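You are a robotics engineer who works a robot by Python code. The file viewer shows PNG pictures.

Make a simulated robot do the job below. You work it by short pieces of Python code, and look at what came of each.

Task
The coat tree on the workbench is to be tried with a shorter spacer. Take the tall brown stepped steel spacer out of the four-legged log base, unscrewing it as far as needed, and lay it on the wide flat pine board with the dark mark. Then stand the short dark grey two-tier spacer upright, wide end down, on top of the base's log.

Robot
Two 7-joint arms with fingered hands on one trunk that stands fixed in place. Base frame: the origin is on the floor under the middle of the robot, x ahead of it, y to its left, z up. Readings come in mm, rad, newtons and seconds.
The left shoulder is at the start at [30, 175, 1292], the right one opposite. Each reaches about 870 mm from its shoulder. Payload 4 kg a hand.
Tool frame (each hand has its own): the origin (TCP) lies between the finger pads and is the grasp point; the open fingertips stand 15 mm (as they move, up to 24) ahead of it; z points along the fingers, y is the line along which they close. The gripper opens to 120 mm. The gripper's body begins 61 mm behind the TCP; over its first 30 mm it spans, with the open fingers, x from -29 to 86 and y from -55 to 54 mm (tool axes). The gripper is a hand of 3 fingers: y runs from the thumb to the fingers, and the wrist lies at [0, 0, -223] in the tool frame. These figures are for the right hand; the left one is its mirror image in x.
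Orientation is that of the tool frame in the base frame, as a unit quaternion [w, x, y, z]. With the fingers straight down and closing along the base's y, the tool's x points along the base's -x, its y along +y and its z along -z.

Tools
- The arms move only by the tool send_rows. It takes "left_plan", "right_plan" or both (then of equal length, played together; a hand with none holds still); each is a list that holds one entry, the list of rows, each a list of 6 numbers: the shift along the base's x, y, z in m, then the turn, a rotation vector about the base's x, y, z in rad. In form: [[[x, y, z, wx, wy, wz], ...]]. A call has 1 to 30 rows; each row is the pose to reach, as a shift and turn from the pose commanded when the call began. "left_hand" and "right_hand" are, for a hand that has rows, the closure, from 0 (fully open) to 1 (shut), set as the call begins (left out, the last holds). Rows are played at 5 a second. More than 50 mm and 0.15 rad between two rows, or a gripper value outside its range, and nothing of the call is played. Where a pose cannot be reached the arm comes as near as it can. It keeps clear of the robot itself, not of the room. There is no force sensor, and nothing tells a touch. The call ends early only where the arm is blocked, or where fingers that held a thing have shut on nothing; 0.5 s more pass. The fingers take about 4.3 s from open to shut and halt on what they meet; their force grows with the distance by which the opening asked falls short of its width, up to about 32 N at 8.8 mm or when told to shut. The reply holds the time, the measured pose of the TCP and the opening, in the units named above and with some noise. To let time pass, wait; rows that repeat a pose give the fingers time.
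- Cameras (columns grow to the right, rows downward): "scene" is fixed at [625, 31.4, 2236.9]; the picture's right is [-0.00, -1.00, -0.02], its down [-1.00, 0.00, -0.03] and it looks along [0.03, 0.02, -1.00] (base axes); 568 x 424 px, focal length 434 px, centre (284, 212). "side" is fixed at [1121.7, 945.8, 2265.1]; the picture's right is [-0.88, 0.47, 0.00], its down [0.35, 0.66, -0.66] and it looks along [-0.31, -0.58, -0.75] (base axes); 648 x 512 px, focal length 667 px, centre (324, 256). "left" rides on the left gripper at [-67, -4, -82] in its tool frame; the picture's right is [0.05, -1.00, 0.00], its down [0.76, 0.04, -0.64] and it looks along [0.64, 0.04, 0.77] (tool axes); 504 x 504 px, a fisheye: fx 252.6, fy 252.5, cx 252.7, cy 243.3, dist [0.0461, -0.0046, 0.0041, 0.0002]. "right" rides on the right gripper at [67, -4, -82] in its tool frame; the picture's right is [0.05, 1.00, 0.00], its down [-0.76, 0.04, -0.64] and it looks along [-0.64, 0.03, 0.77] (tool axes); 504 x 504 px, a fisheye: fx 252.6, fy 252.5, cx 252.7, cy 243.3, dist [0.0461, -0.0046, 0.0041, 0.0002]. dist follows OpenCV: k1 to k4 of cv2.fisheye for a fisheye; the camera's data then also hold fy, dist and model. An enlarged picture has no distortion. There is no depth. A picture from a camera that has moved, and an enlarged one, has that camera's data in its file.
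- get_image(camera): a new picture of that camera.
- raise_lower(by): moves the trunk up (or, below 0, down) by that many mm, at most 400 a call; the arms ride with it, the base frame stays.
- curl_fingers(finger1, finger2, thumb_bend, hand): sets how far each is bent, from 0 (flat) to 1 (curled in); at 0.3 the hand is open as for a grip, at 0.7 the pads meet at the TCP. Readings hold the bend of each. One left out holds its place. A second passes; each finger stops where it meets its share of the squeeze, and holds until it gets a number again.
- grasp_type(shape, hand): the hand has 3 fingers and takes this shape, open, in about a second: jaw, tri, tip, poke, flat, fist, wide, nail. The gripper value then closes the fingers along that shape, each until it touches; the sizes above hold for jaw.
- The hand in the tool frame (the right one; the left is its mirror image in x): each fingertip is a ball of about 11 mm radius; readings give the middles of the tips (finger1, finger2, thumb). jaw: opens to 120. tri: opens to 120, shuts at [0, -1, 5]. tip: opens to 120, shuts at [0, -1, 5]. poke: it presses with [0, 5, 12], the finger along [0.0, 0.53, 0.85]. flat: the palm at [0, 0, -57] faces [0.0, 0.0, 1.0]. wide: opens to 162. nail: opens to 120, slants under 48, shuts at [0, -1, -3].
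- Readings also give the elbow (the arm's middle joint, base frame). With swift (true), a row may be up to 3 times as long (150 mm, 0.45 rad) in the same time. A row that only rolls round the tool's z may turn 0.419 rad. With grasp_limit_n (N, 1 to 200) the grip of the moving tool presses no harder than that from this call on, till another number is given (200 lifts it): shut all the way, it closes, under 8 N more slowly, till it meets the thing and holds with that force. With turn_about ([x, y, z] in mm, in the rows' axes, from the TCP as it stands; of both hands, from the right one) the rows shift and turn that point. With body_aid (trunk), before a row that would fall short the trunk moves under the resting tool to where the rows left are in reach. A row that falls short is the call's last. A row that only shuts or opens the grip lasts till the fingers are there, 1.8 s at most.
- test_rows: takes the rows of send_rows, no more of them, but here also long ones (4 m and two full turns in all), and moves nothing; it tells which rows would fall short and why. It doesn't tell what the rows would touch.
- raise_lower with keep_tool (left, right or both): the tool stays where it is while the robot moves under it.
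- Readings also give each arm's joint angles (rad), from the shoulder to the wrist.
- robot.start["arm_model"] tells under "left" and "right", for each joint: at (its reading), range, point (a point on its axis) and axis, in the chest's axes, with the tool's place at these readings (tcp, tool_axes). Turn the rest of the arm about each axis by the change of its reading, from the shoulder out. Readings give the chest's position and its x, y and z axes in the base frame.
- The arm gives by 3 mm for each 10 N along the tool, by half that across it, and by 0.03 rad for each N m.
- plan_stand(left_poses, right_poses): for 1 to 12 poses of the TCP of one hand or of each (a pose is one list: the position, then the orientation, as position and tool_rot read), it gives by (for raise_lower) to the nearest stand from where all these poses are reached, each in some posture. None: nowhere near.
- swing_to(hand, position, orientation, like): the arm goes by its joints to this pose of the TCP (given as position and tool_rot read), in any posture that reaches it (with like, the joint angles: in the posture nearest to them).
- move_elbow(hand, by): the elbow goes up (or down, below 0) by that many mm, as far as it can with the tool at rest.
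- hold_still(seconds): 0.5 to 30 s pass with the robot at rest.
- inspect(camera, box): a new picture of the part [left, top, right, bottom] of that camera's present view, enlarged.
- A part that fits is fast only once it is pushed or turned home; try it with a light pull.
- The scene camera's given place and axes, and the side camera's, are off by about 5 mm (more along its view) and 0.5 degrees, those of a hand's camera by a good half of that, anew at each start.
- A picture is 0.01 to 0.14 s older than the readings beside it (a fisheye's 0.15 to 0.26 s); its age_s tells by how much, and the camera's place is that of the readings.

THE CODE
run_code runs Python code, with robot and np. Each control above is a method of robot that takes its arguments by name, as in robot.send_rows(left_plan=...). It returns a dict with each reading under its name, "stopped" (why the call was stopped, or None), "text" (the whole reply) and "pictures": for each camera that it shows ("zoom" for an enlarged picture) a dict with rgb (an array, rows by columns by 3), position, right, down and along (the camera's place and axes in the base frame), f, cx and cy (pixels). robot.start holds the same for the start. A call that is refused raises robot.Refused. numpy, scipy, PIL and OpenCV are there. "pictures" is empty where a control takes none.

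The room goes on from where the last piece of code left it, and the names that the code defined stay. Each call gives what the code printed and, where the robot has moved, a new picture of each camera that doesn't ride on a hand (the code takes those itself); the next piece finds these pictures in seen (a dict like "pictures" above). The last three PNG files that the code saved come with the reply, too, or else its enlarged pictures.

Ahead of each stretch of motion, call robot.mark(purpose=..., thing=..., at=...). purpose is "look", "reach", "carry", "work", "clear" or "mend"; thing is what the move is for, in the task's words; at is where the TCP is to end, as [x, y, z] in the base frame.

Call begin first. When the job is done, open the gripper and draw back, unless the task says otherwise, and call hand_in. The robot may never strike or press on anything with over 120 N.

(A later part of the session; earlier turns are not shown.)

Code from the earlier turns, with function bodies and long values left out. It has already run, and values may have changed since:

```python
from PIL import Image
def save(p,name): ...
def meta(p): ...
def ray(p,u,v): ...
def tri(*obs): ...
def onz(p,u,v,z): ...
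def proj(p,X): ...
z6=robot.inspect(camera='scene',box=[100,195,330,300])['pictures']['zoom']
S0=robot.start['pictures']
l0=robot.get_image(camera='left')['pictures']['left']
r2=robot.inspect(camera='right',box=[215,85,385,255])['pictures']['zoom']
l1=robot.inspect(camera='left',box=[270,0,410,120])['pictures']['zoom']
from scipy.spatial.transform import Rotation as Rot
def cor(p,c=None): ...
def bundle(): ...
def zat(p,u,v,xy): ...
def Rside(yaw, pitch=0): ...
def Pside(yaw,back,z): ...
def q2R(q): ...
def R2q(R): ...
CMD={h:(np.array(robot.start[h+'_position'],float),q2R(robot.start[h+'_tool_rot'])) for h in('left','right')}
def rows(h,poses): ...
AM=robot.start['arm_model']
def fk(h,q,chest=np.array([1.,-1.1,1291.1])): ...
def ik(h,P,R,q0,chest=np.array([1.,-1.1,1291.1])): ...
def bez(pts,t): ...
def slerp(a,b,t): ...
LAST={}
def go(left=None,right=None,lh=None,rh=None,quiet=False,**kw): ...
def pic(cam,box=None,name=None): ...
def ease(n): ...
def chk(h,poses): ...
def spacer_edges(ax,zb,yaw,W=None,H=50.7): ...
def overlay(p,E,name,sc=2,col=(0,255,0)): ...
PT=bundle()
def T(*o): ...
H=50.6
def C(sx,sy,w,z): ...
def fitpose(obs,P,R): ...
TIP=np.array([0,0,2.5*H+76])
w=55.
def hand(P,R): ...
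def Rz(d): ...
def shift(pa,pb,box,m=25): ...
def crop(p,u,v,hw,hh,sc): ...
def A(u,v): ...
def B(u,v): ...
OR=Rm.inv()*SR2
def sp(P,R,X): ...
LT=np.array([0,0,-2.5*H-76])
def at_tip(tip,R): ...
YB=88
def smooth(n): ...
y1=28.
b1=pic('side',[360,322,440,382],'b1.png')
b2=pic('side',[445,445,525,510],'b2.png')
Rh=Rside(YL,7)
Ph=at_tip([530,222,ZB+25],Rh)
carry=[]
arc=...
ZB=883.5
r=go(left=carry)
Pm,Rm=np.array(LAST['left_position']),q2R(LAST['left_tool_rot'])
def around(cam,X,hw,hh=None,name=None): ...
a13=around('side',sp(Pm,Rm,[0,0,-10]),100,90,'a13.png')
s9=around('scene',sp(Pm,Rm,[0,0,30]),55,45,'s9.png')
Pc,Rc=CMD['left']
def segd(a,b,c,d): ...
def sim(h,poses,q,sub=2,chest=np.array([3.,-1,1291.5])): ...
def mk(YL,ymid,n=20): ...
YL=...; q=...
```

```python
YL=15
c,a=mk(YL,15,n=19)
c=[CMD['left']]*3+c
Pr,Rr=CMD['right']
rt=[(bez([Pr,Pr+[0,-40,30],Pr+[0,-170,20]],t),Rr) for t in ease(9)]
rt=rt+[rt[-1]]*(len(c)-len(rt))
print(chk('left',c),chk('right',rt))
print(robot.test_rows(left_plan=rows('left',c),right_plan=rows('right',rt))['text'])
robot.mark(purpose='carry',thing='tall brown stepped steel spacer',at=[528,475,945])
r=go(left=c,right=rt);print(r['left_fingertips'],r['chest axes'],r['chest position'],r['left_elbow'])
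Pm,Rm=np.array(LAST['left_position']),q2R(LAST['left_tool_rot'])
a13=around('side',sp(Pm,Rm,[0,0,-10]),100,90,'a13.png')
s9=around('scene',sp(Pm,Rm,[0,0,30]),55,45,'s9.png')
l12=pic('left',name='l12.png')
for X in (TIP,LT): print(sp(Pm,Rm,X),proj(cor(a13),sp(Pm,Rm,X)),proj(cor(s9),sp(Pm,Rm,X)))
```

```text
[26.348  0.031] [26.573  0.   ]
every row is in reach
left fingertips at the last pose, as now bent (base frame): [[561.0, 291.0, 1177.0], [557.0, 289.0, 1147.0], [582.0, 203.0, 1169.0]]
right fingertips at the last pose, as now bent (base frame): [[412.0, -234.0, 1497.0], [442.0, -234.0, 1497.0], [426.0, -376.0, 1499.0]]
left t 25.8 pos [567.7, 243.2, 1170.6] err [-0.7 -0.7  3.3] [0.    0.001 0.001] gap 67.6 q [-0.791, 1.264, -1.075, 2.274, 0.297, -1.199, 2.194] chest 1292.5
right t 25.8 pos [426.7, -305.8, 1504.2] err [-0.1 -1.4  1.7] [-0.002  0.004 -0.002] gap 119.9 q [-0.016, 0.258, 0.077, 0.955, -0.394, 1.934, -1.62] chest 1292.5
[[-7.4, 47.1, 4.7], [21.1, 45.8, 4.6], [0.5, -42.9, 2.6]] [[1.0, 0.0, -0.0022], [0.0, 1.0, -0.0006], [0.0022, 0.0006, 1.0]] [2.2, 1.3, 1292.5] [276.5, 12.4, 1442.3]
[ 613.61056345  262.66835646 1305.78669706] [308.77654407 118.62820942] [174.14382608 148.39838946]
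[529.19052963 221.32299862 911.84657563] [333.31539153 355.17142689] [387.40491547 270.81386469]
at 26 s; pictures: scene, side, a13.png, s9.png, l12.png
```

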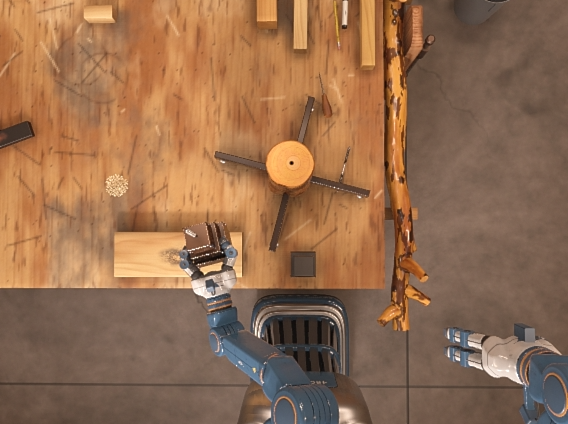

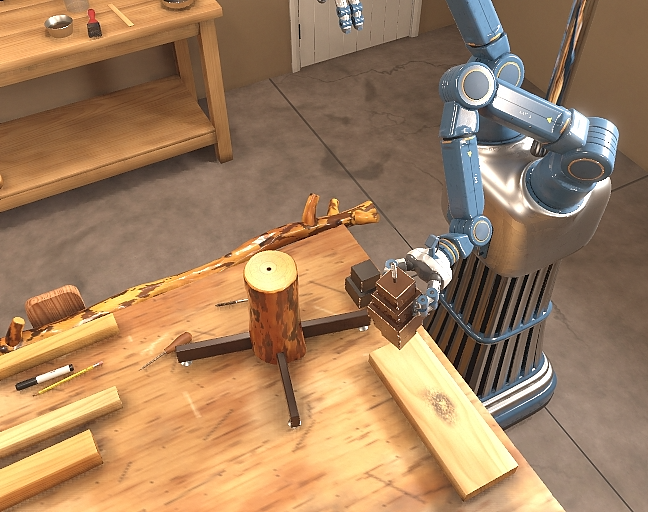

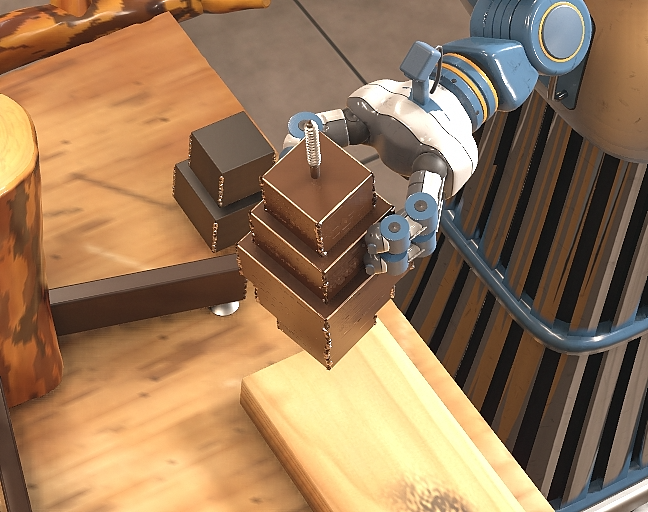

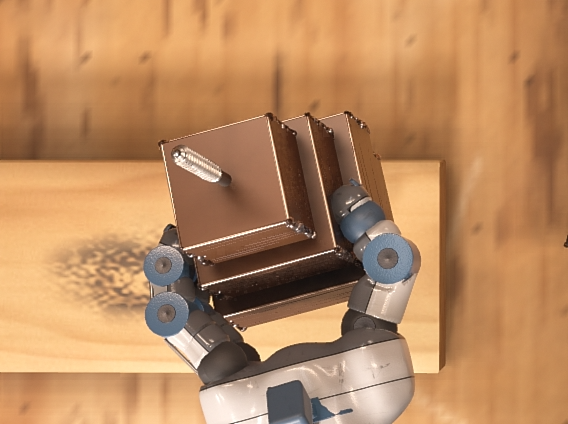

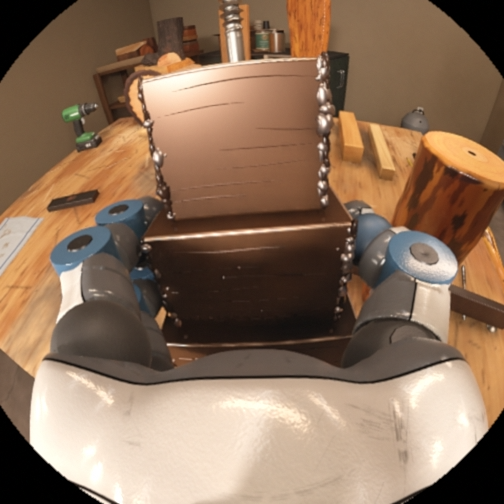

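```python
obs=[(TIP,a13,310,122),(TIP,s9,177,153),(C(1,-1,w,2.5*H),a13,262,179),(C(1,-1,w,2.5*H),s9,268,116),(C(-1,-1,w,2.5*H),s9,289,219),(C(-1,1,w,2.5*H),a13,372,175),(C(-1,1,w,2.5*H),s9,183,249),(C(1,1,w,2.5*H),a13,318,224),(C(1,1,w,2.5*H),s9,160,144),(C(1,-1,92,.5*H),a13,237,245),(C(1,1,92,.5*H),a13,326,320),(C(1,-1,92,.5*H),s9,347,114),(C(1,1,92,-.5*H),a13,329,369)]
SP3,SR3=fitpose(obs,sp(Pm,Rm,[0,0,0]),Rm*OR);print(SP3,SR3.as_euler('ZYX',degrees=True),'tip',SP3+SR3.apply(LT))
for f in LAST['left_fingertips']: print('tip in spacer',SR3.inv().apply(Pm+Rm.apply(f)-SP3).round(1))
CMD['left']=(Pm.copy(),CMD['left'][1])
Pc,Rc=CMD['left']
OP=Rc.inv().apply(SP3-Pc);OR=Rc.inv()*SR3
yaw0,th0,roll0=SR3.as_euler('ZYX',degrees=True)
tip0=SP3+SR3.apply(LT)
SUP=[np.array([2.,0,-2.5*H-76]),np.array([27.5,0,-2.5*H]),np.array([46.,0,-.5*H])]
def roll2d(th):
    # centre of the spacer (forward, up) from the touchdown point, rolling without slip
    ths=np.linspace(th0,th,200);x=None
    for i,t in enumerate(ths):
        Rr=Rot.from_euler('y',t,degrees=True);S=Rr.apply(SUP);k=S[:,2].argmin()
        if x is None: x=-S[k,0]
        else: x+=Sp[k,0]-S[k,0]
        Sp=S
    return x,-S[k,2]
TD=np.array([530.,217.])
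def lay(th,yaw,roll,dz=0):
    x,z=roll2d(th);Rs0=Rot.from_euler('ZY',[yaw,th],degrees=True);Rs=Rot.from_euler('ZYX',[yaw,th,roll],degrees=True)
    Pcn=np.r_[TD,ZB+dz]+Rz(yaw).apply([x,0,z]);Pcn=Pcn+Rs0.apply(LT)-Rs.apply(LT)
    R=Rs*OR.inv();return Pcn-R.apply(OP),R
for th,y in((th0,yaw0),(30,50),(50,80),(70,90),(80,90),(90,90)):
    P,R=lay(th,y,roll0);print(th,P.round(1),sp(P,R,[0,0,0]).round(1),sp(P,R,LT).round(1),sp(P,R,TIP).round())
```

```text
rms 3.46
[ 571.84137219  248.95409391 1102.45762243] [13.25755124 11.63784777 -0.97452712] tip [532.87632352 236.2352238  904.14926324]
tip in spacer [-16.3  41.3  73.9]
tip in spacer [-14.1  40.4  45.4]
tip in spacer [-15.  -48.6  64.8]
11.637847769229095 [ 562.9  223.5 1150.4] [ 567.1  229.3 1082.2] [528.1 216.6 883.9] [ 606.  242. 1281.]
30 [ 605.4  305.  1126.2] [ 591.3  295.4 1059.8] [528.9 215.7 884.5] [ 654.  375. 1235.]
50 [ 564.5  405.8 1071.9] [ 553.3  369.1 1015.2] [529.8 215.7 885. ] [ 577.  522. 1145.]
70 [531.2 461.8 994.9] [526.6 406.6 954.6] [530.  216.3 885.4] [ 523.  597. 1024.]
80 [531.2 478.3 963.3] [526.6 416.9 933.2] [530.  217.5 898. ] [523. 616. 968.]
90 [531.2 491.  948.5] [526.6 425.3 929.5] [530.  222.8 929.5] [523. 628. 930.]
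at 26 s; pictures: none, as the robot has not moved
```

```python
obs2=obs[:-1]+[(C(-1,1,w,2.5*H),l12,142,81),(C(-1,-1,w,2.5*H),l12,323,58),(C(-1,1,73.6,1.5*H),l12,145,240),(C(-1,-1,73.6,1.5*H),l12,352,226)]
SP3,SR3=fitpose(obs2,SP3,SR3);print(SP3,SR3.as_euler('ZYX',degrees=True),'tip',SP3+SR3.apply(LT))
for f in LAST['left_fingertips']: print('tip in spacer',SR3.inv().apply(Pm+Rm.apply(f)-SP3).round(1))
def edges(P,R):
    return [(P+R.apply(a),P+R.apply(b)) for a,b in spacer_edges([0,0],-2.5*H,0,[55,73.6,92,73.6,55],H)]+[(P+R.apply(TIP),P+R.apply(LT))]
overlay(a13,edges(SP3,SR3),'o1.png')
OP=Rc.inv().apply(SP3-Pc);OR=Rc.inv()*SR3
yaw0,th0,roll0=SR3.as_euler('ZYX',degrees=True)
tip0=SP3+SR3.apply(LT)
rq=pic('right');u,v=proj(cor(rq),tip0+[0,0,30]);print(u,v)
rq=pic('right',[u-45,v-45,min(504,u+45),v+45]);overlay(rq,edges(SP3,SR3)[:12]+edges(SP3,SR3)[-1:],'o2.png')
```

```text
rms 2.22
[ 570.62328367  243.30865122 1105.39939739] [15.34618628 12.92439362 -2.08555103] tip [528.92524657 224.22343181 908.16025801]
tip in spacer [-13.2  45.1  72.5]
tip in spacer [-10.4  44.9  44.1]
tip in spacer [-14.9 -44.5  61. ]
426.80366932883396 155.4700342388012
at 26 s; pictures: o1.png, o2.png
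```

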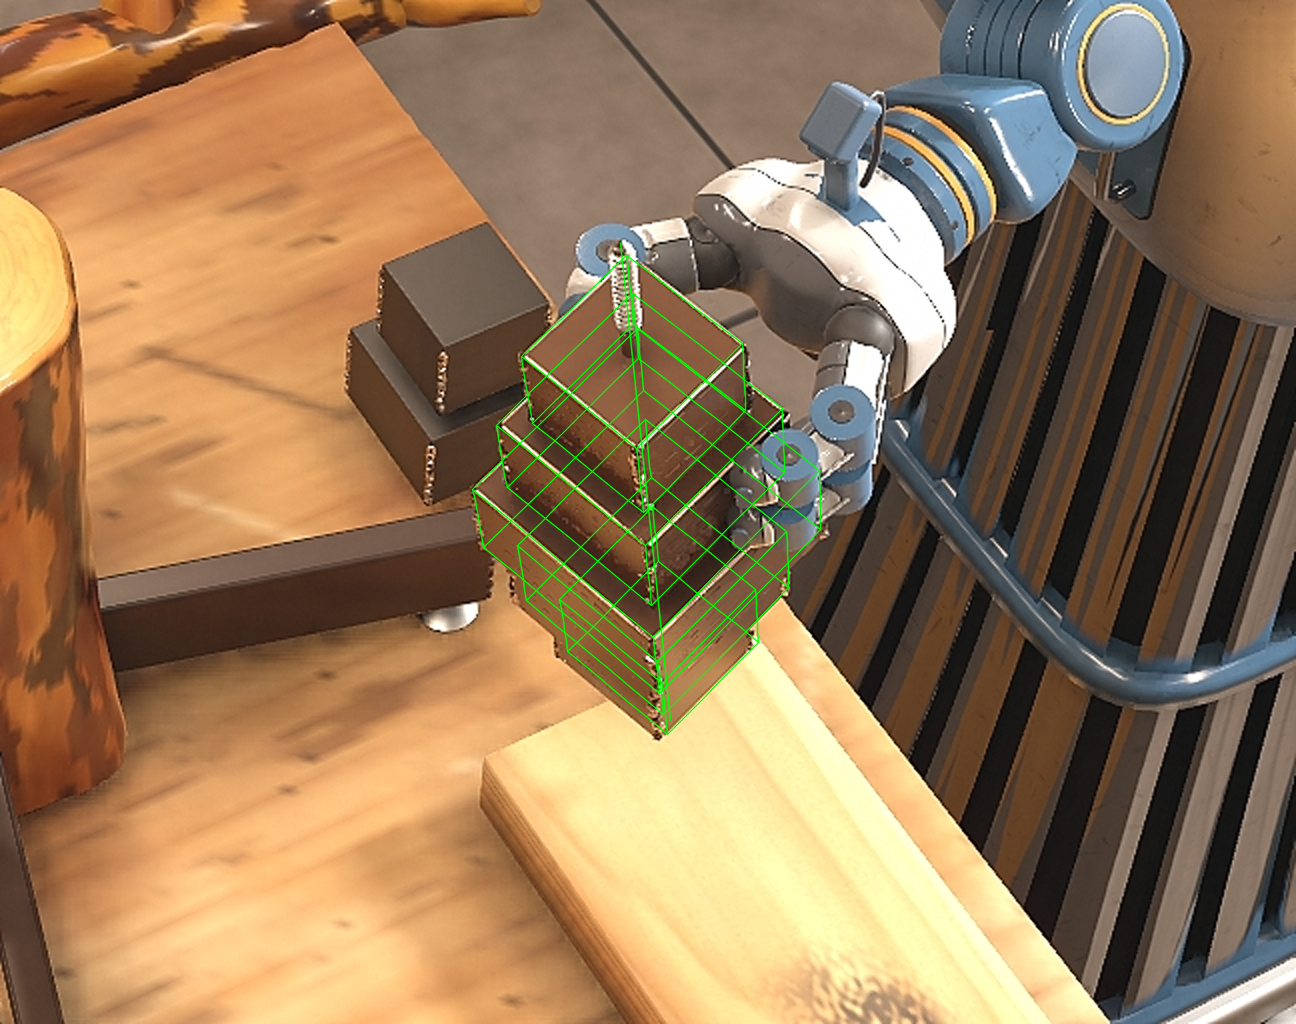

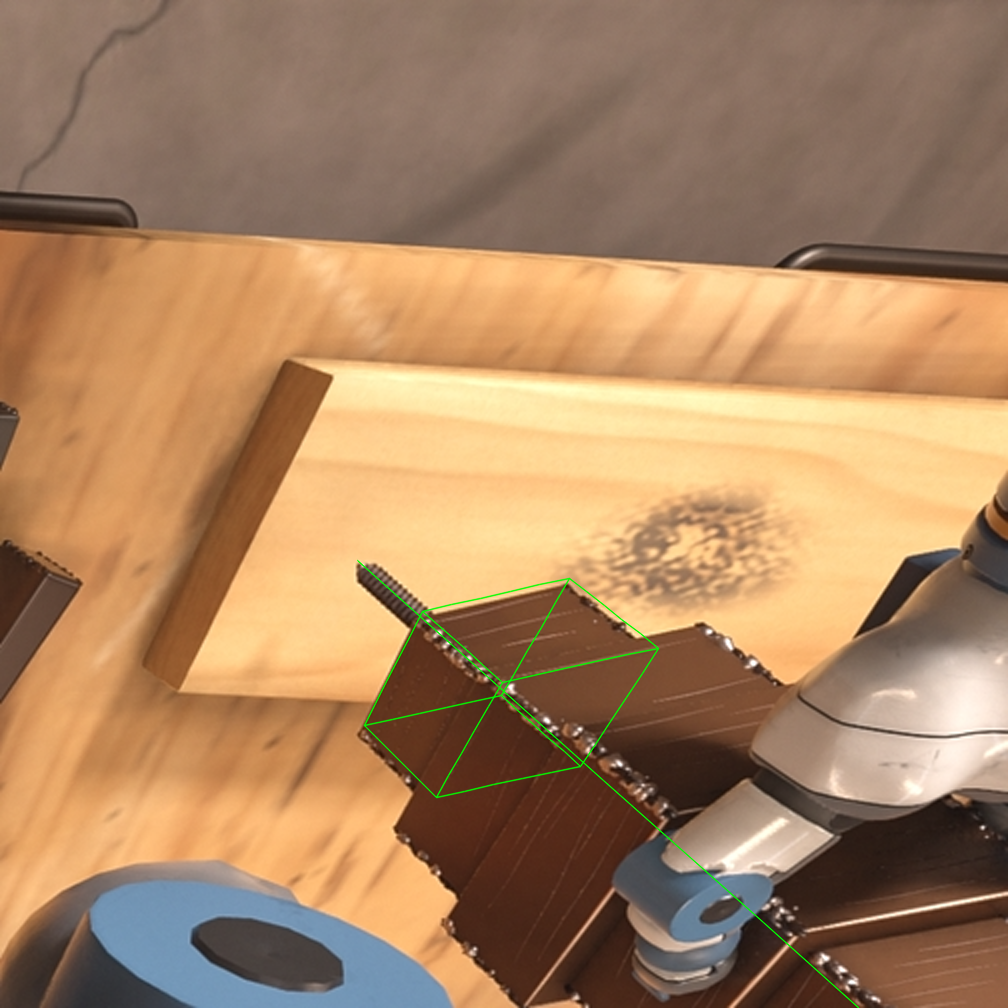

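```python
TD=np.array([528.,213.])
P1,R1=lay(th0,yaw0,roll0,-2.5)
down=[(Pc+(P1-Pc)*np.array([min(1,t*1.3),min(1,t*1.3),t]),slerp(Rc,R1,t)) for t in (.25,.55,.8,.93,1)]
arc=[]
for t in ease(20):
    th=th0+(66-th0)*t;f=np.sin(t*np.pi/2)*.5+.5*(3*t*t-2*t**3)
    arc.append(lay(th,yaw0+(90-yaw0)*f,roll0,-2.5))
print(chk('left',down+arc))
print(robot.test_rows(left_plan=rows('left',down+arc+[lay(78,90,roll0),lay(90,90,roll0)]))['text'])
r=go(left=down+arc);print(r['left_fingertips'],r['chest axes'],r['chest position'],r['left_elbow'])
Pm,Rm=np.array(LAST['left_position']),q2R(LAST['left_tool_rot'])
a14=around('side',sp(Pm,Rm,[0,0,-10]),100,90,'a14.png')
s10=around('scene',sp(Pm,Rm,[0,0,0]),80,60,'s10.png')
l13=pic('left')
rq=pic('right');u,v=proj(cor(rq),[530,330,920]);rq=pic('right',[u-50,v-50,min(504,u+50),v+50])
Image.fromarray(np.hstack([l13['rgb'],rq['rgb']])).save('m.png')
for X in (TIP,LT): print(sp(Pm,Rm,X),proj(cor(a14),sp(Pm,Rm,X)),proj(cor(s10),sp(Pm,Rm,X)))
```

```text
[22.119  0.123]
every row is in reach
left fingertips at the last pose, as now bent (base frame): [[473.0, 494.0, 941.0], [474.0, 464.0, 939.0], [563.0, 485.0, 943.0]]
left t 31.1 pos [519.7, 449.1, 1006.4] err [-0.3  1.6 -0.2] [-0.    -0.005  0.001] gap 68.1 q [-0.353, 1.593, -1.51, 1.491, 1.107, 0.74, 2.229] chest 1291.7
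[[-10.8, 47.8, 4.9], [20.2, 46.4, 3.7], [0.4, -44.0, 2.7]] [[1.0, 0.0, -0.0018], [0.0, 1.0, -0.0015], [0.0018, 0.0015, 1.0]] [3.1, 0.3, 1291.7] [354.7, 93.7, 1308.6]
[ 512.66184514  583.55404704 1047.21930598] [512.61856227 401.97075532] [ 18.86208342 229.99535683]
[528.57660731 213.81595233 882.7034658 ] [187.06858034 148.51117377] [519.6772552  194.30752055]
at 31 s; pictures: scene, side, a14.png, s10.png, m.png
```

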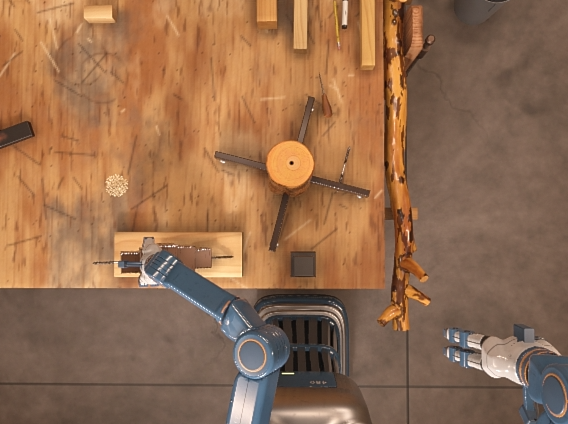

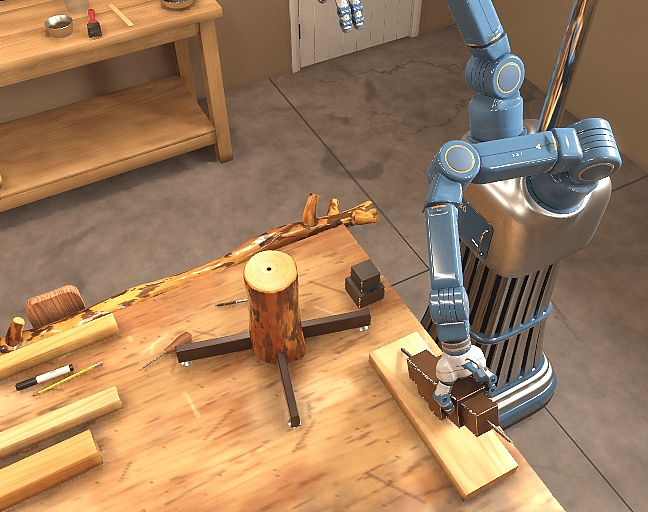

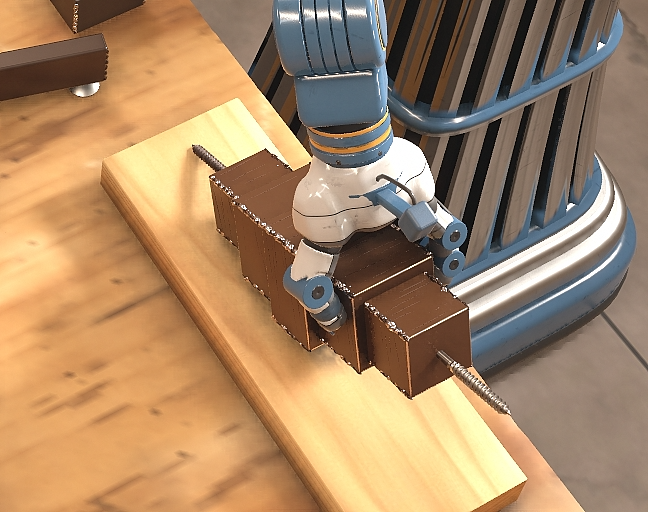

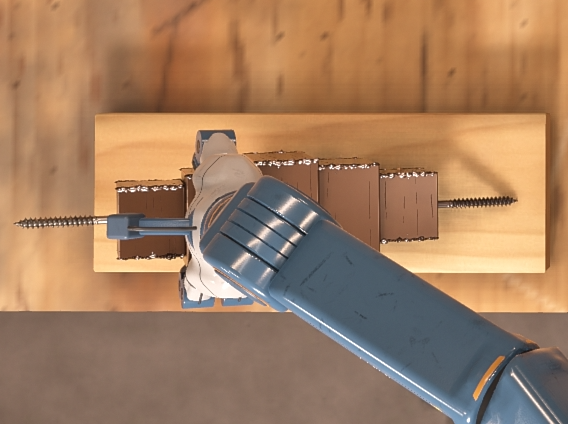

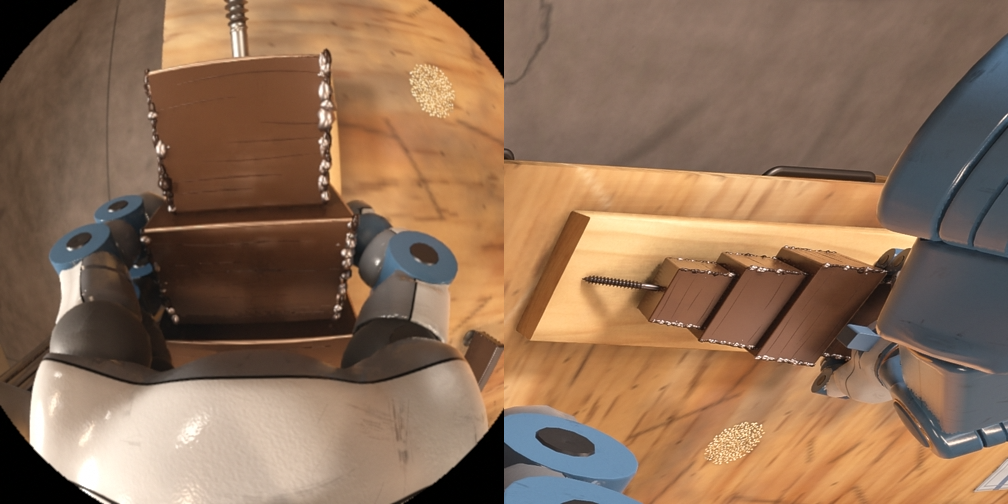

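```python
obs=[(TIP,a14,511,414),(TIP,s10,14,224),(LT,a14,192,146),(LT,s10,518,200),(C(-1,-1,w,2.5*H),a14,407,338),(C(-1,1,w,2.5*H),a14,469,305),(C(1,-1,w,2.5*H),a14,411,398),(C(1,1,w,2.5*H),a14,471,364),(C(-1,-1,w,2.5*H),s10,116,190),(C(-1,1,w,2.5*H),s10,118,258),(C(-1,1,w,2.5*H),l13,147,71),(C(-1,-1,w,2.5*H),l13,326,55)]
SP4,SR4=fitpose(obs,sp(Pm,Rm,[0,0,0]),Rm*OR);print(SP4,SR4.as_euler('ZYX',degrees=True),'tip',SP4+SR4.apply(LT),SR4.as_matrix().round(3))
for f in LAST['left_fingertips']: print('tip in spacer',SR4.inv().apply(Pm+Rm.apply(f)-SP4).round(1))
Pc,Rc=CMD['left']
OP=Rc.inv().apply(SP4-Pc);OR=Rc.inv()*SR4
Rf=Rot.from_euler('ZY',[90,90],degrees=True)
HULL=np.array([LT,TIP]+[C(sx,sy,ww,zz*H) for sx in(-1,1) for sy in(-1,1) for ww,zz in((55,-2.5),(55,2.5),(92,-.5),(92,.5))])
lo0=(SP4+SR4.apply(HULL))[:,2].min()-ZB;print(lo0)
fin=[]
for t in smooth(10):
    Rs=slerp(SR4,Rf,t);xy=SP4[:2]+(np.array([529,405])-SP4[:2])*t
    z=ZB-Rs.apply(HULL)[:,2].min()+lo0*(1-t)-1.5*t
    R=Rs*OR.inv();fin.append((np.r_[xy,z]-R.apply(OP),R))
print(chk('left',fin),fin[-1][0])
robot.mark(purpose='carry',thing='tall brown stepped steel spacer',at=fin[-1][0].tolist())
r=go(left=fin);print(r['left_fingertips'],r['chest axes'],r['chest position'],r['left_elbow'])
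Pm,Rm=np.array(LAST['left_position']),q2R(LAST['left_tool_rot'])
a15=around('side',sp(Pm,Rm,[0,0,0]),90,80,'a15.png')
s11=around('scene',sp(Pm,Rm,[0,0,0]),80,60,'s11.png')
l14=pic('left')
rq=pic('right');u,v=proj(cor(rq),[530,330,920]);rq=pic('right',[u-50,v-50,min(504,u+50),v+50])
Image.fromarray(np.hstack([l14['rgb'],rq['rgb']])).save('m.png')
```

```text
rms 1.4
[520.95735622 401.71547961 965.79208111] [87.10298166 66.94683406 -3.63699546] tip [524.38824394 215.35044028 886.65579914] [[ 0.02  -1.    -0.017]
 [ 0.391 -0.008  0.92 ]
 [-0.92  -0.025  0.391]]
tip in spacer [-15.8  47.5  71.6]
tip in spacer [-13.2  46.6  40.6]
tip in spacer [-15.7 -44.1  58.7]
3.15579914304692
[10.641  0.057] [529.37746563 463.06617162 947.65975778]
left t 33.3 pos [527.0, 468.2, 954.3] err [-2.4  5.1  6.6] [ 0.017 -0.     0.001] gap 67.9 q [-0.021, 1.468, -1.337, 1.162, 1.119, 0.976, 2.114] chest 1292.0
[[-13.9, 45.8, 4.8], [17.0, 47.0, 5.0], [0.4, -44.0, 2.7]] [[1.0, 0.0, -0.0005], [0.0, 1.0, -0.0006], [0.0005, 0.0006, 1.0]] [2.2, 0.4, 1292.0] [363.5, 209.9, 1309.6]
at 33 s; pictures: scene, side, a15.png, s11.png, m.png
```

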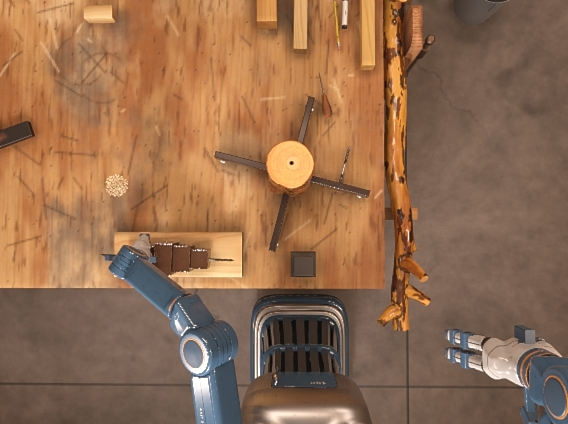

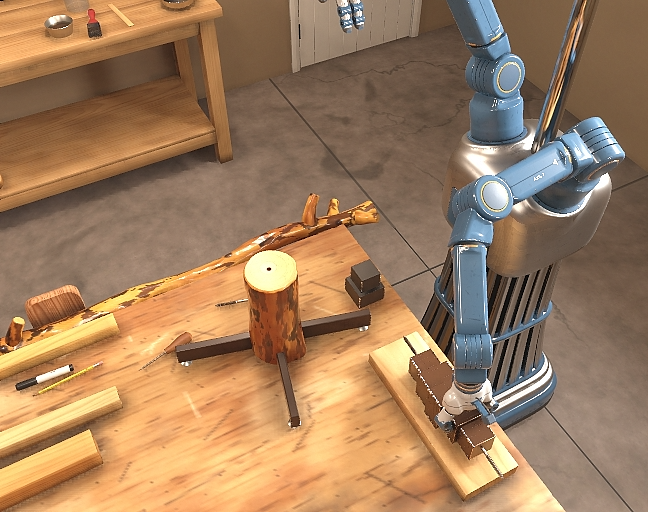

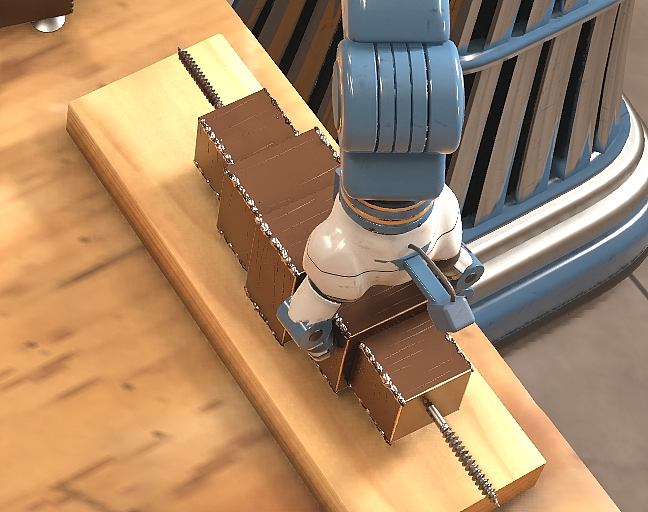

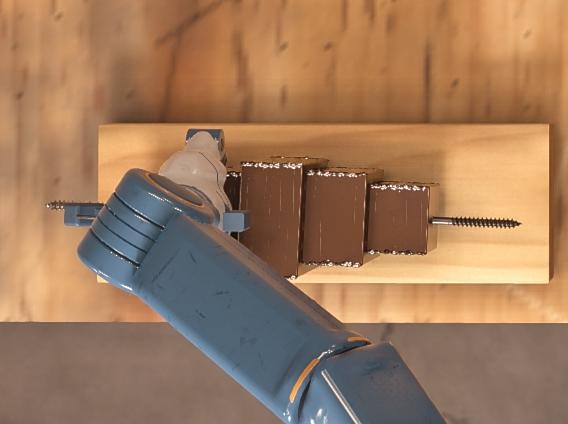

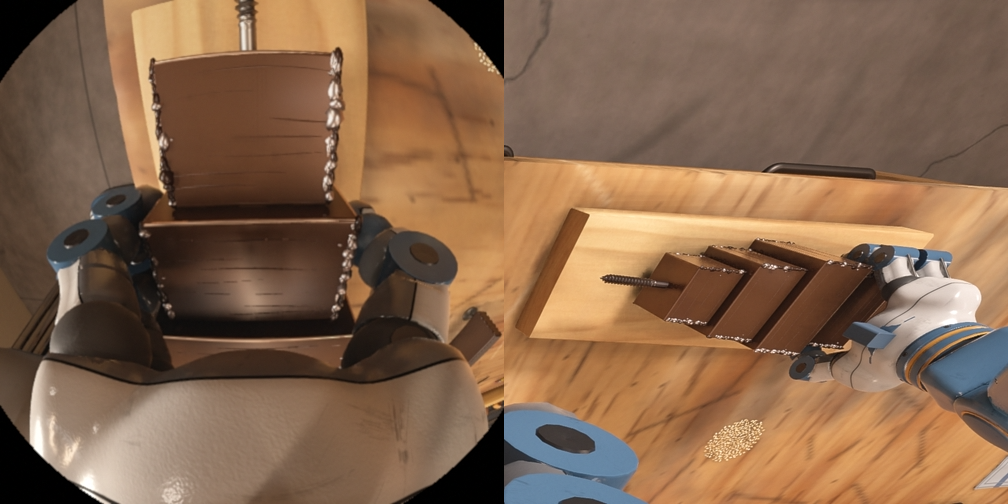

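```python
print(T((a15,179,48),(s11,521,223)),T((a15,498,507),(s11,45,206)))
obs=[(TIP,a15,498,507),(TIP,s11,45,206),(LT,a15,179,48),(LT,s11,521,223),(C(-1,-1,w,2.5*H),a15,402,403),(C(-1,1,w,2.5*H),a15,472,368),(C(1,-1,w,2.5*H),a15,391,443),(C(-1,-1,w,-2.5*H),a15,199,119),(C(-1,1,w,-2.5*H),a15,264,89),(C(-1,-1,w,-2.5*H),s11,429,189),(C(-1,1,w,-2.5*H),s11,427,253)]
SP5,SR5=fitpose(obs,sp(Pm,Rm,[0,0,0]),Rm*OR);print(SP5,SR5.as_matrix().round(3))
SC=(PT['sA']+PT['sB']+PT['sC']+PT['sD'])/4;print('short top',SC)
def Rr_(yaw,pitch,flip=False):
    R=Rside(yaw,pitch);return R*Rot.from_euler('z',180,degrees=True) if flip else R
qr=np.array(LAST['right_joint angles'])
for yaw,pitch,yawp,flip in((0,45,15,False),(0,50,15,False),(0,40,15,False),(90,45,15,False),(90,45,15,True),(0,45,15,True)):
    G=np.array([SC[0],SC[1],925.]);Q=np.array([779.6,34,1216.])
    seq=[(G+[0,0,100],Rr_(yaw,pitch,flip)),(G,Rr_(yaw,pitch,flip)),(G+[0,0,300],Rr_(yaw,pitch,flip)),(Q+[0,0,30],Rr_(yawp,pitch,flip)),(Q,Rr_(yawp,pitch,flip))]
    print('---',yaw,pitch,flip,robot.test_rows(right_plan=rows('right',seq))['text'].split('\n')[0])
    for q,pts in sim('right',seq,qr): print(q.round(2),pts[3].round(),pts[5].round())
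```

```text
(array([516.3, 209.8, 926. ]), [0.1, 0.1]) (array([532.8, 614.3, 938.3]), [1.2, 1.2])
rms 1.23
[524.6924714  411.5852444  931.76650089] [[-0.024 -0.999  0.04 ]
 [ 0.043  0.039  0.998]
 [-0.999  0.026  0.042]]
short top [5.00227609e+02 8.70529298e-02 9.48232965e+02]
--- 0 45 False every row is in reach
[-0.33  1.02  0.06  2.13 -2.42  0.89  1.05] [ 317. -131. 1462.] [ 343.    0. 1182.]
[-0.26  1.31  0.03  1.97 -2.58  0.98  1.16] [ 352. -113. 1370.] [ 343.    0. 1082.]
[-0.52  0.49  0.05  2.15 -1.73  0.65  0.4 ] [ 195. -181. 1585.] [ 343.    0. 1382.]
[-0.18  1.21  0.45  0.66 -1.01  0.74 -1.2 ] [ 347. -137. 1400.] [ 628.   -7. 1403.]
[-0.17  1.22  0.42  0.73 -1.03  0.67 -1.14] [ 350. -141. 1393.] [ 628.   -7. 1373.]
--- 0 50 False every row is in reach
[-0.38  0.99  0.01  2.1  -2.32  0.74  0.98] [ 309. -126. 1474.] [ 357.    0. 1195.]
[-0.28  1.27  0.01  1.96 -2.51  0.84  1.11] [ 348. -112. 1384.] [ 357.    0. 1095.]
[-0.58  0.49 -0.03  2.09 -1.49  0.59  0.18] [ 190. -176. 1587.] [ 357.    0. 1395.]
[-0.3   1.44  0.48  0.09 -0.84  1.03 -1.51] [ 347.  -71. 1342.] [ 639.   -4. 1415.]
[-0.31  1.52  0.49  0.   -0.83  1.02 -1.55] [ 345.  -60. 1317.] [ 641.   -3. 1387.]
--- 0 40 False every row is in reach
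[-0.3   1.06  0.09  2.16 -2.5   1.03  1.1 ] [ 325. -132. 1448.] [ 330.    0. 1168.]
[-0.24  1.35  0.05  1.98 -2.64  1.11  1.19] [ 355. -113. 1355.] [ 330.    0. 1068.]
[-0.46  0.5   0.13  2.21 -1.92  0.75  0.58] [ 202. -186. 1580.] [ 330.    0. 1368.]
[-0.16  1.14  0.41  0.85 -1.13  0.59 -1.01] [ 342. -154. 1416.] [ 615.  -10. 1389.]
[-0.15  1.16  0.37  0.89 -1.17  0.52 -0.95] [ 346. -154. 1408.] [ 615.  -10. 1359.]
--- 90 45 False every row is in reach
[ 0.4   1.08  0.49  1.68  0.    0.5  -3.28] [ 323. -318. 1378.] [ 500. -157. 1182.]
[ 0.44  1.32  0.45  1.53 -0.05  0.45 -3.39] [ 339. -312. 1296.] [ 500. -157. 1082.]
[ 0.32  0.67  0.59  1.7   0.11  0.79 -3.06] [ 258. -309. 1501.] [ 500. -157. 1382.]
[-0.45  1.21 -0.44  0.66  0.09  0.62 -1.59] [ 329.  -86. 1418.] [ 628.   -7. 1403.]
[-0.45  1.22 -0.44  0.73  0.09  0.54 -1.59] [ 331.  -85. 1413.] [ 628.   -7. 1373.]
--- 90 45 True every row is in reach
[ 0.15  1.01  0.15  1.68  0.6   0.57 -0.59] [ 330. -265. 1417.] [ 500. -157. 1182.]
[ 0.23  1.26  0.16  1.53  0.59  0.51 -0.71] [ 353. -265. 1332.] [ 500. -157. 1082.]
[-0.05  0.6   0.08  1.7   0.52  0.87 -0.24] [ 249. -251. 1536.] [ 500. -157. 1382.]
[-0.54  1.27 -0.79  0.66  0.55  0.66  1.37] [ 324.  -64. 1413.] [ 628.   -7. 1403.]
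[-0.54  1.28 -0.76  0.72  0.56  0.58  1.34] [ 325.  -61. 1407.] [ 628.   -7. 1373.]
--- 0 45 True right hand would fall short: row 4, 5 (row 4: the arm is stretched; short by 169.0 mm and 3.595 rad; another posture of the arm reaches the last pose; with body_aid the robot looks for a place from which the rows are in reach)
[-0.31  1.02  0.08  2.13 -2.41  0.9  -2.11] [ 319. -135. 1460.] [ 343.    0. 1182.]
[-0.24  1.31  0.05  1.97 -2.58  0.99 -2.  ] [ 353. -118. 1368.] [ 343.    0. 1082.]
[-0.49  0.49  0.08  2.15 -1.73  0.67 -2.74] [ 197. -184. 1583.] [ 343.    0. 1382.]
[-0.18  1.21  0.47  0.66 -1.02  0.75 -4.34] [ 347. -137. 1399.] [ 628.   -7. 1403.]
[-0.16  1.22  0.43  0.72 -1.05  0.68 -4.28] [ 350. -142. 1392.] [ 628.   -7. 1373.]
at 33 s; pictures: scene, side
```

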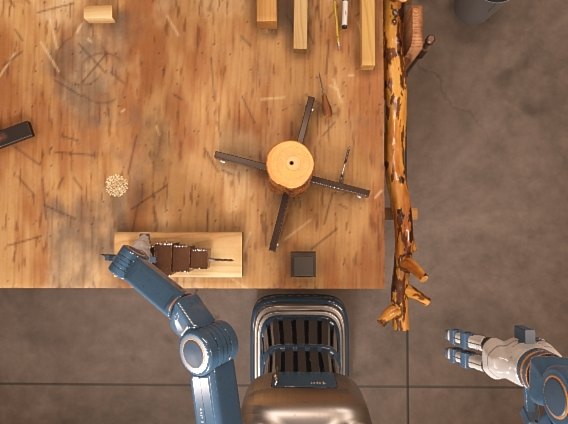

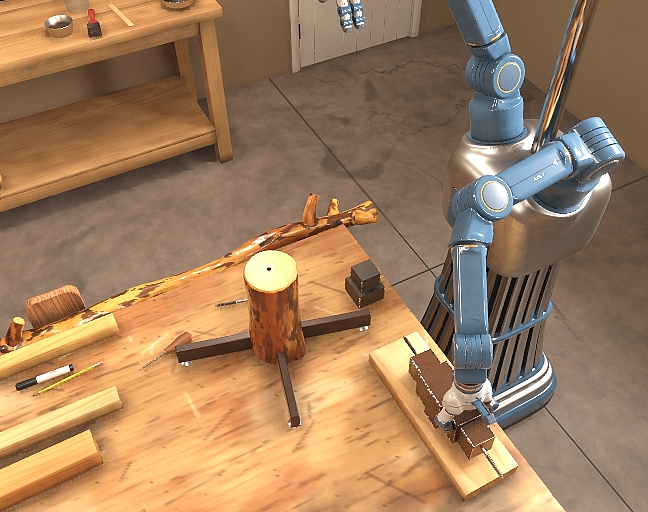

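```python
Pc,Rc=CMD['left']
Pr=Pm+[0,2,-2.5]
Pend=np.array([500,500,1120.])
robot.mark(purpose='clear',thing='tall brown stepped steel spacer',at=Pend.tolist())
seq=[(Pr,Rc)]*2+[(Pr+[0,i*.8,0],Rc) for i in range(1,7)]
P2=seq[-1][0]
seq+=[(bez([P2,P2+[0,6,90],Pend],t),Rc) for t in smooth(8)]
print(chk('left',seq),robot.test_rows(left_plan=rows('left',seq))['text'])
r=go(left=seq,lh=0);print(r['left_elbow'])
a16=around('side',SP5,90,80,'a16.png')
s12=around('scene',SP5,80,60,'s12.png')
t1=pic('side',[420,130,560,290]);t2=pic('scene',[230,340,380,424])
Image.fromarray(np.hstack([t1['rgb'][:424],t2['rgb']])).save('m.png')
```

```text
[30.278  0.   ] every row is in reach
left fingertips at the last pose, as now bent (base frame): [[454.0, 516.0, 1116.0], [453.0, 486.0, 1112.0], [544.0, 500.0, 1115.0]]
left t 37.6 pos [500.6, 501.7, 1116.9] err [ 0.6  1.7 -3.1] [ 0.007 -0.002  0.001] gap 118.9 q [-0.119, 1.208, -1.511, 1.26, 0.991, 1.199, 2.019] chest 1292.5
[345.2, 215.2, 1401.4]
at 38 s; pictures: scene, side, a16.png, s12.png, m.png
```

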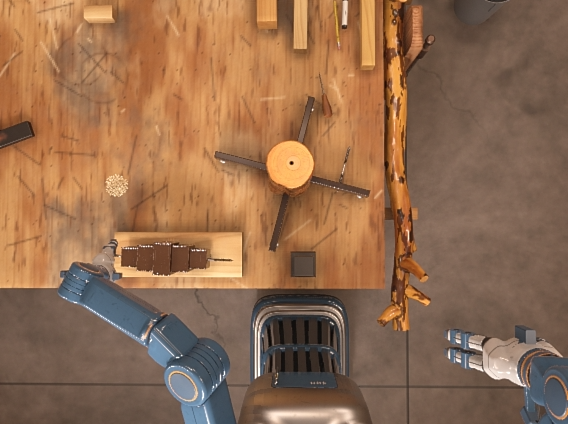

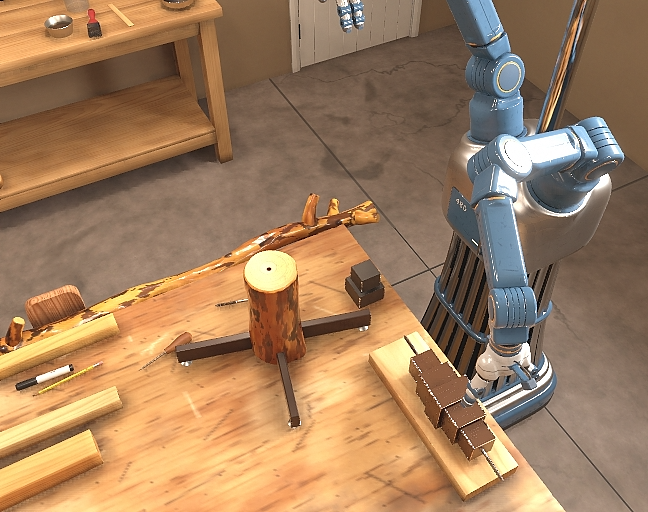

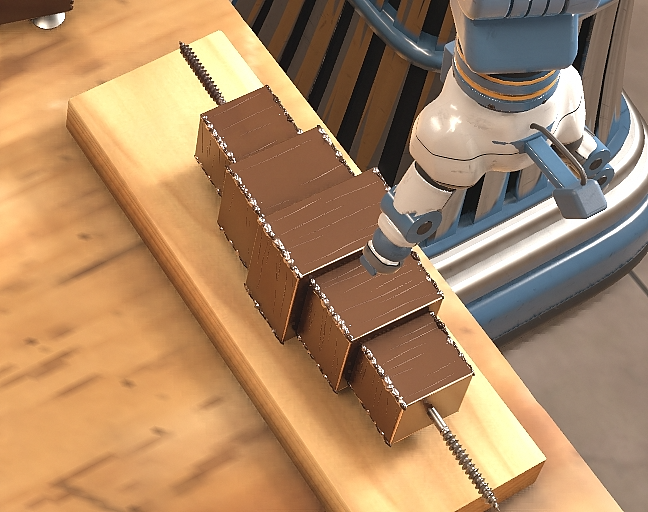

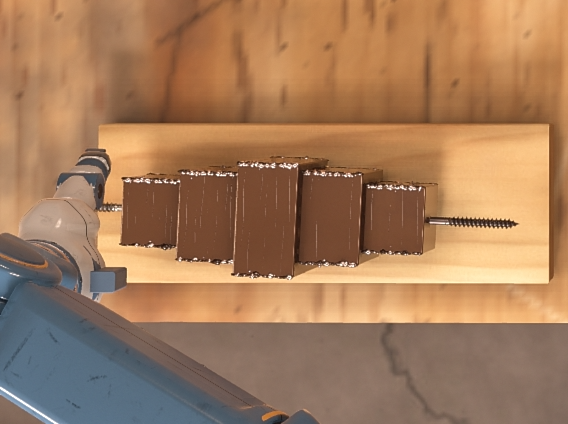

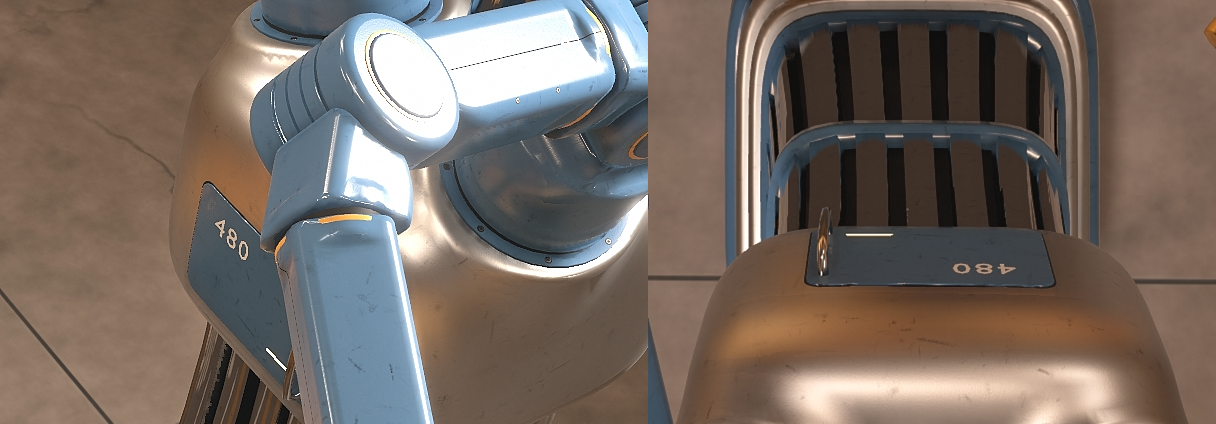

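```python
print('panel',T((t1,207,182),(t2,1055-648,287)),T((t1,188,275),(t2,1042-648,232)))
CMD['right']=(np.array(LAST['right_position']),CMD['right'][1]);print(CMD['right'][0],LAST['right_tool_rot'])
Pr,Rr=CMD['right'];qr=np.array(LAST['right_joint angles'])
PIT=40;Rg=Rside(0,PIT);zt=Rg.apply([0,0,1])
Cg=np.array([SC[0],SC[1],924.]);G=Cg-5*zt;PRE=G-75*zt+[0,0,20]
app=[(bez([Pr,[440,-150,1300],[420,0,1090],PRE],t),slerp(Rr,Rg,t)) for t in ease(18)]
Q=G+[779.6-SC[0],34-SC[1],1139.5-847]
more=[(G,Rg),(G+[10,0,200],Rg),(G+[100,10,330],Rside(8,PIT)),(Q+[0,0,30],Rside(15,PIT)),(Q,Rside(15,PIT))]
print(chk('right',app),robot.test_rows(right_plan=rows('right',app+more))['text'])
for (P,R),(q,pts) in zip(app+more,sim('right',app+more,qr)): print(P.round(),q.round(2),pts[3].round(),pts[5].round())
```

```text
panel (array([ 173.5,  -89.8, 1024.8]), [0.1, 0.1]) (array([174.4, -90.8, 912. ]), [0.2, 0.2])
[ 425.5 -305.  1505. ] [0.0, 0.001, 1.0, 0.0]
[47.228  0.06 ] every row is in reach
right fingertips at the last pose, as now bent (base frame): [[753.0, 101.0, 1202.0], [772.0, 106.0, 1225.0], [797.0, -34.0, 1215.0]]
[ 427. -290. 1485.] [-0.02  0.2   0.09  1.12 -0.38  1.81 -1.56] [ 133. -280. 1593.] [ 421. -291. 1708.]
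[ 428. -271. 1460.] [-0.03  0.15  0.1   1.29 -0.37  1.67 -1.5 ] [ 117. -281. 1598.] [ 414. -272. 1682.]
[ 429. -249. 1431.] [-0.05  0.1   0.11  1.46 -0.37  1.52 -1.43] [ 103. -281. 1602.] [ 406. -250. 1652.]
[ 430. -225. 1398.] [-0.07  0.08  0.12  1.63 -0.39  1.36 -1.35] [  93. -281. 1604.] [ 397. -226. 1618.]
[ 431. -199. 1362.] [-0.09  0.06  0.13  1.79 -0.42  1.19 -1.25] [  88. -280. 1605.] [ 386. -200. 1580.]
[ 431. -172. 1325.] [-0.11  0.07  0.15  1.94 -0.48  1.01 -1.12] [  91. -278. 1605.] [ 374. -173. 1540.]
[ 431. -145. 1286.] [-0.14  0.11  0.16  2.07 -0.59  0.84 -0.95] [ 101. -273. 1604.] [ 362. -146. 1497.]
[ 431. -119. 1247.] [-0.19  0.17  0.15  2.18 -0.78  0.68 -0.71] [ 120. -265. 1602.] [ 349. -119. 1454.]
[ 431.  -94. 1209.] [-0.28  0.25  0.1   2.27 -1.06  0.56 -0.37] [ 145. -250. 1598.] [ 336.  -95. 1411.]
[ 430.  -72. 1172.] [-0.38  0.37  0.02  2.33 -1.44  0.49  0.07] [ 174. -224. 1591.] [ 324.  -72. 1368.]
[ 430.  -52. 1138.] [-0.43  0.49  0.    2.37 -1.83  0.52  0.51] [ 204. -197. 1578.] [ 313.  -52. 1327.]
[ 430.  -36. 1107.] [-0.41  0.63  0.04  2.39 -2.09  0.64  0.81] [ 237. -176. 1557.] [ 302.  -36. 1289.]
[ 431.  -23. 1079.] [-0.4   0.75  0.07  2.38 -2.24  0.78  0.99] [ 266. -156. 1531.] [ 293.  -23. 1253.]
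[ 432.  -13. 1055.] [-0.39  0.87  0.09  2.37 -2.34  0.9   1.1 ] [ 288. -139. 1505.] [ 285.  -13. 1222.]
[ 434.   -6. 1034.] [-0.39  0.97  0.09  2.35 -2.41  1.    1.17] [ 304. -123. 1480.] [ 279.   -6. 1195.]
[ 435.   -2. 1018.] [-0.39  1.05  0.08  2.33 -2.46  1.09  1.23] [ 316. -111. 1458.] [ 274.   -2. 1171.]
[ 437.   -0. 1005.] [-0.38  1.12  0.07  2.3  -2.5   1.15  1.26] [ 323. -102. 1440.] [ 271.   -0. 1153.]
[439.   0. 995.] [-0.38  1.16  0.06  2.29 -2.53  1.2   1.29] [ 328.  -96. 1426.] [ 268.    0. 1138.]
[496.   0. 927.] [-0.31  1.34 -0.01  2.   -2.63  1.09  1.26] [ 349.  -96. 1363.] [ 326.    0. 1070.]
[ 506.    0. 1127.] [-0.46  0.76  0.02  2.21 -2.27  0.82  0.95] [ 261. -143. 1534.] [ 336.    0. 1270.]
[ 596.   10. 1257.] [-0.53  0.58 -0.11  1.86 -1.72  0.41  0.16] [ 218. -166. 1570.] [ 428.  -14. 1400.]
[ 776.   34. 1250.] [-0.19  1.11  0.32  0.88 -1.05  0.55 -1.02] [ 338. -151. 1427.] [ 611.  -10. 1393.]
[ 776.   34. 1220.] [-0.18  1.13  0.28  0.92 -1.09  0.49 -0.96] [ 341. -150. 1419.] [ 611.  -10. 1363.]
at 38 s; pictures: scene, side
```

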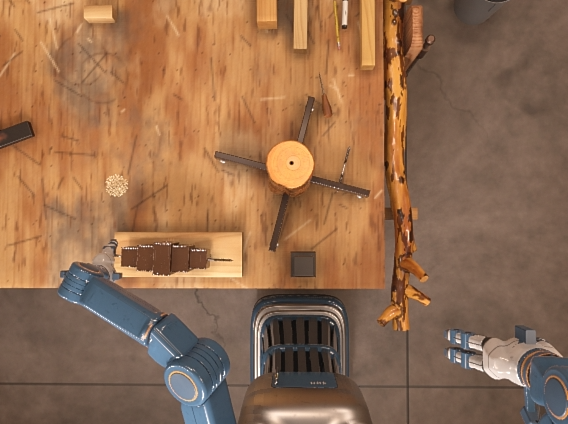

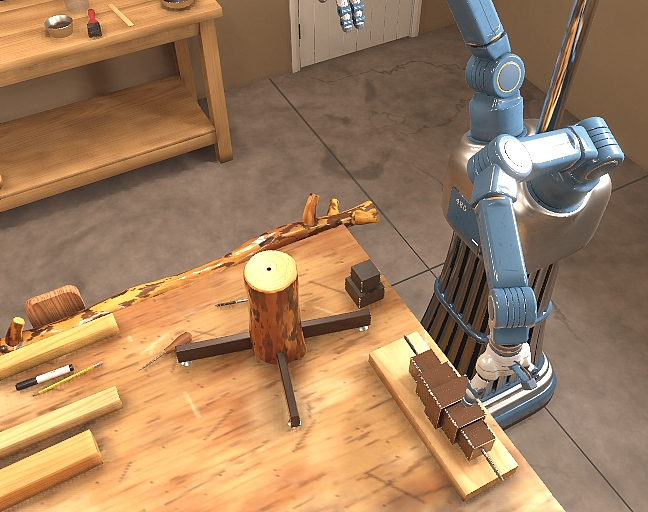

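```python
Cg=np.array([SC[0],SC[1],926.]);G=Cg-6*zt;PRE=G+[-22,0,70]
app=[(bez([Pr,[450,-150,1300],[455,0,1090],PRE],t),slerp(Rr,Rg,t)) for t in ease(18)]
print(chk('right',app))
robot.mark(purpose='reach',thing='short dark grey two-tier spacer',at=G.tolist())
r=go(right=app,rh=0.22);print(r['right_elbow'],r['right_fingertips'])
r3=pic('right')
def sedges(c,zb,yaw): return spacer_edges(c,zb,yaw,[55.6,76],50.6)
overlay(r3,sedges(SC,847,0),'o1.png')
a17=around('side',SC,55,55,'a17.png')
s13=around('scene',SC,40,35,'s13.png')
```

```text
[47.247  0.06 ]
right t 42.2 pos [474.1, 2.7, 998.1] err [ 0.5  2.6 -1.8] [0.    0.002 0.   ] gap 94.3 q [-0.361, 1.141, 0.037, 2.189, -2.536, 1.094, 1.225] chest 1291.8
[328.1, -103.7, 1429.2] [[15.1, 56.8, 5.3], [-14.9, 57.5, 4.8], [-0.2, -58.4, 4.8]]
at 42 s; pictures: scene, side, o1.png, a17.png, s13.png
```

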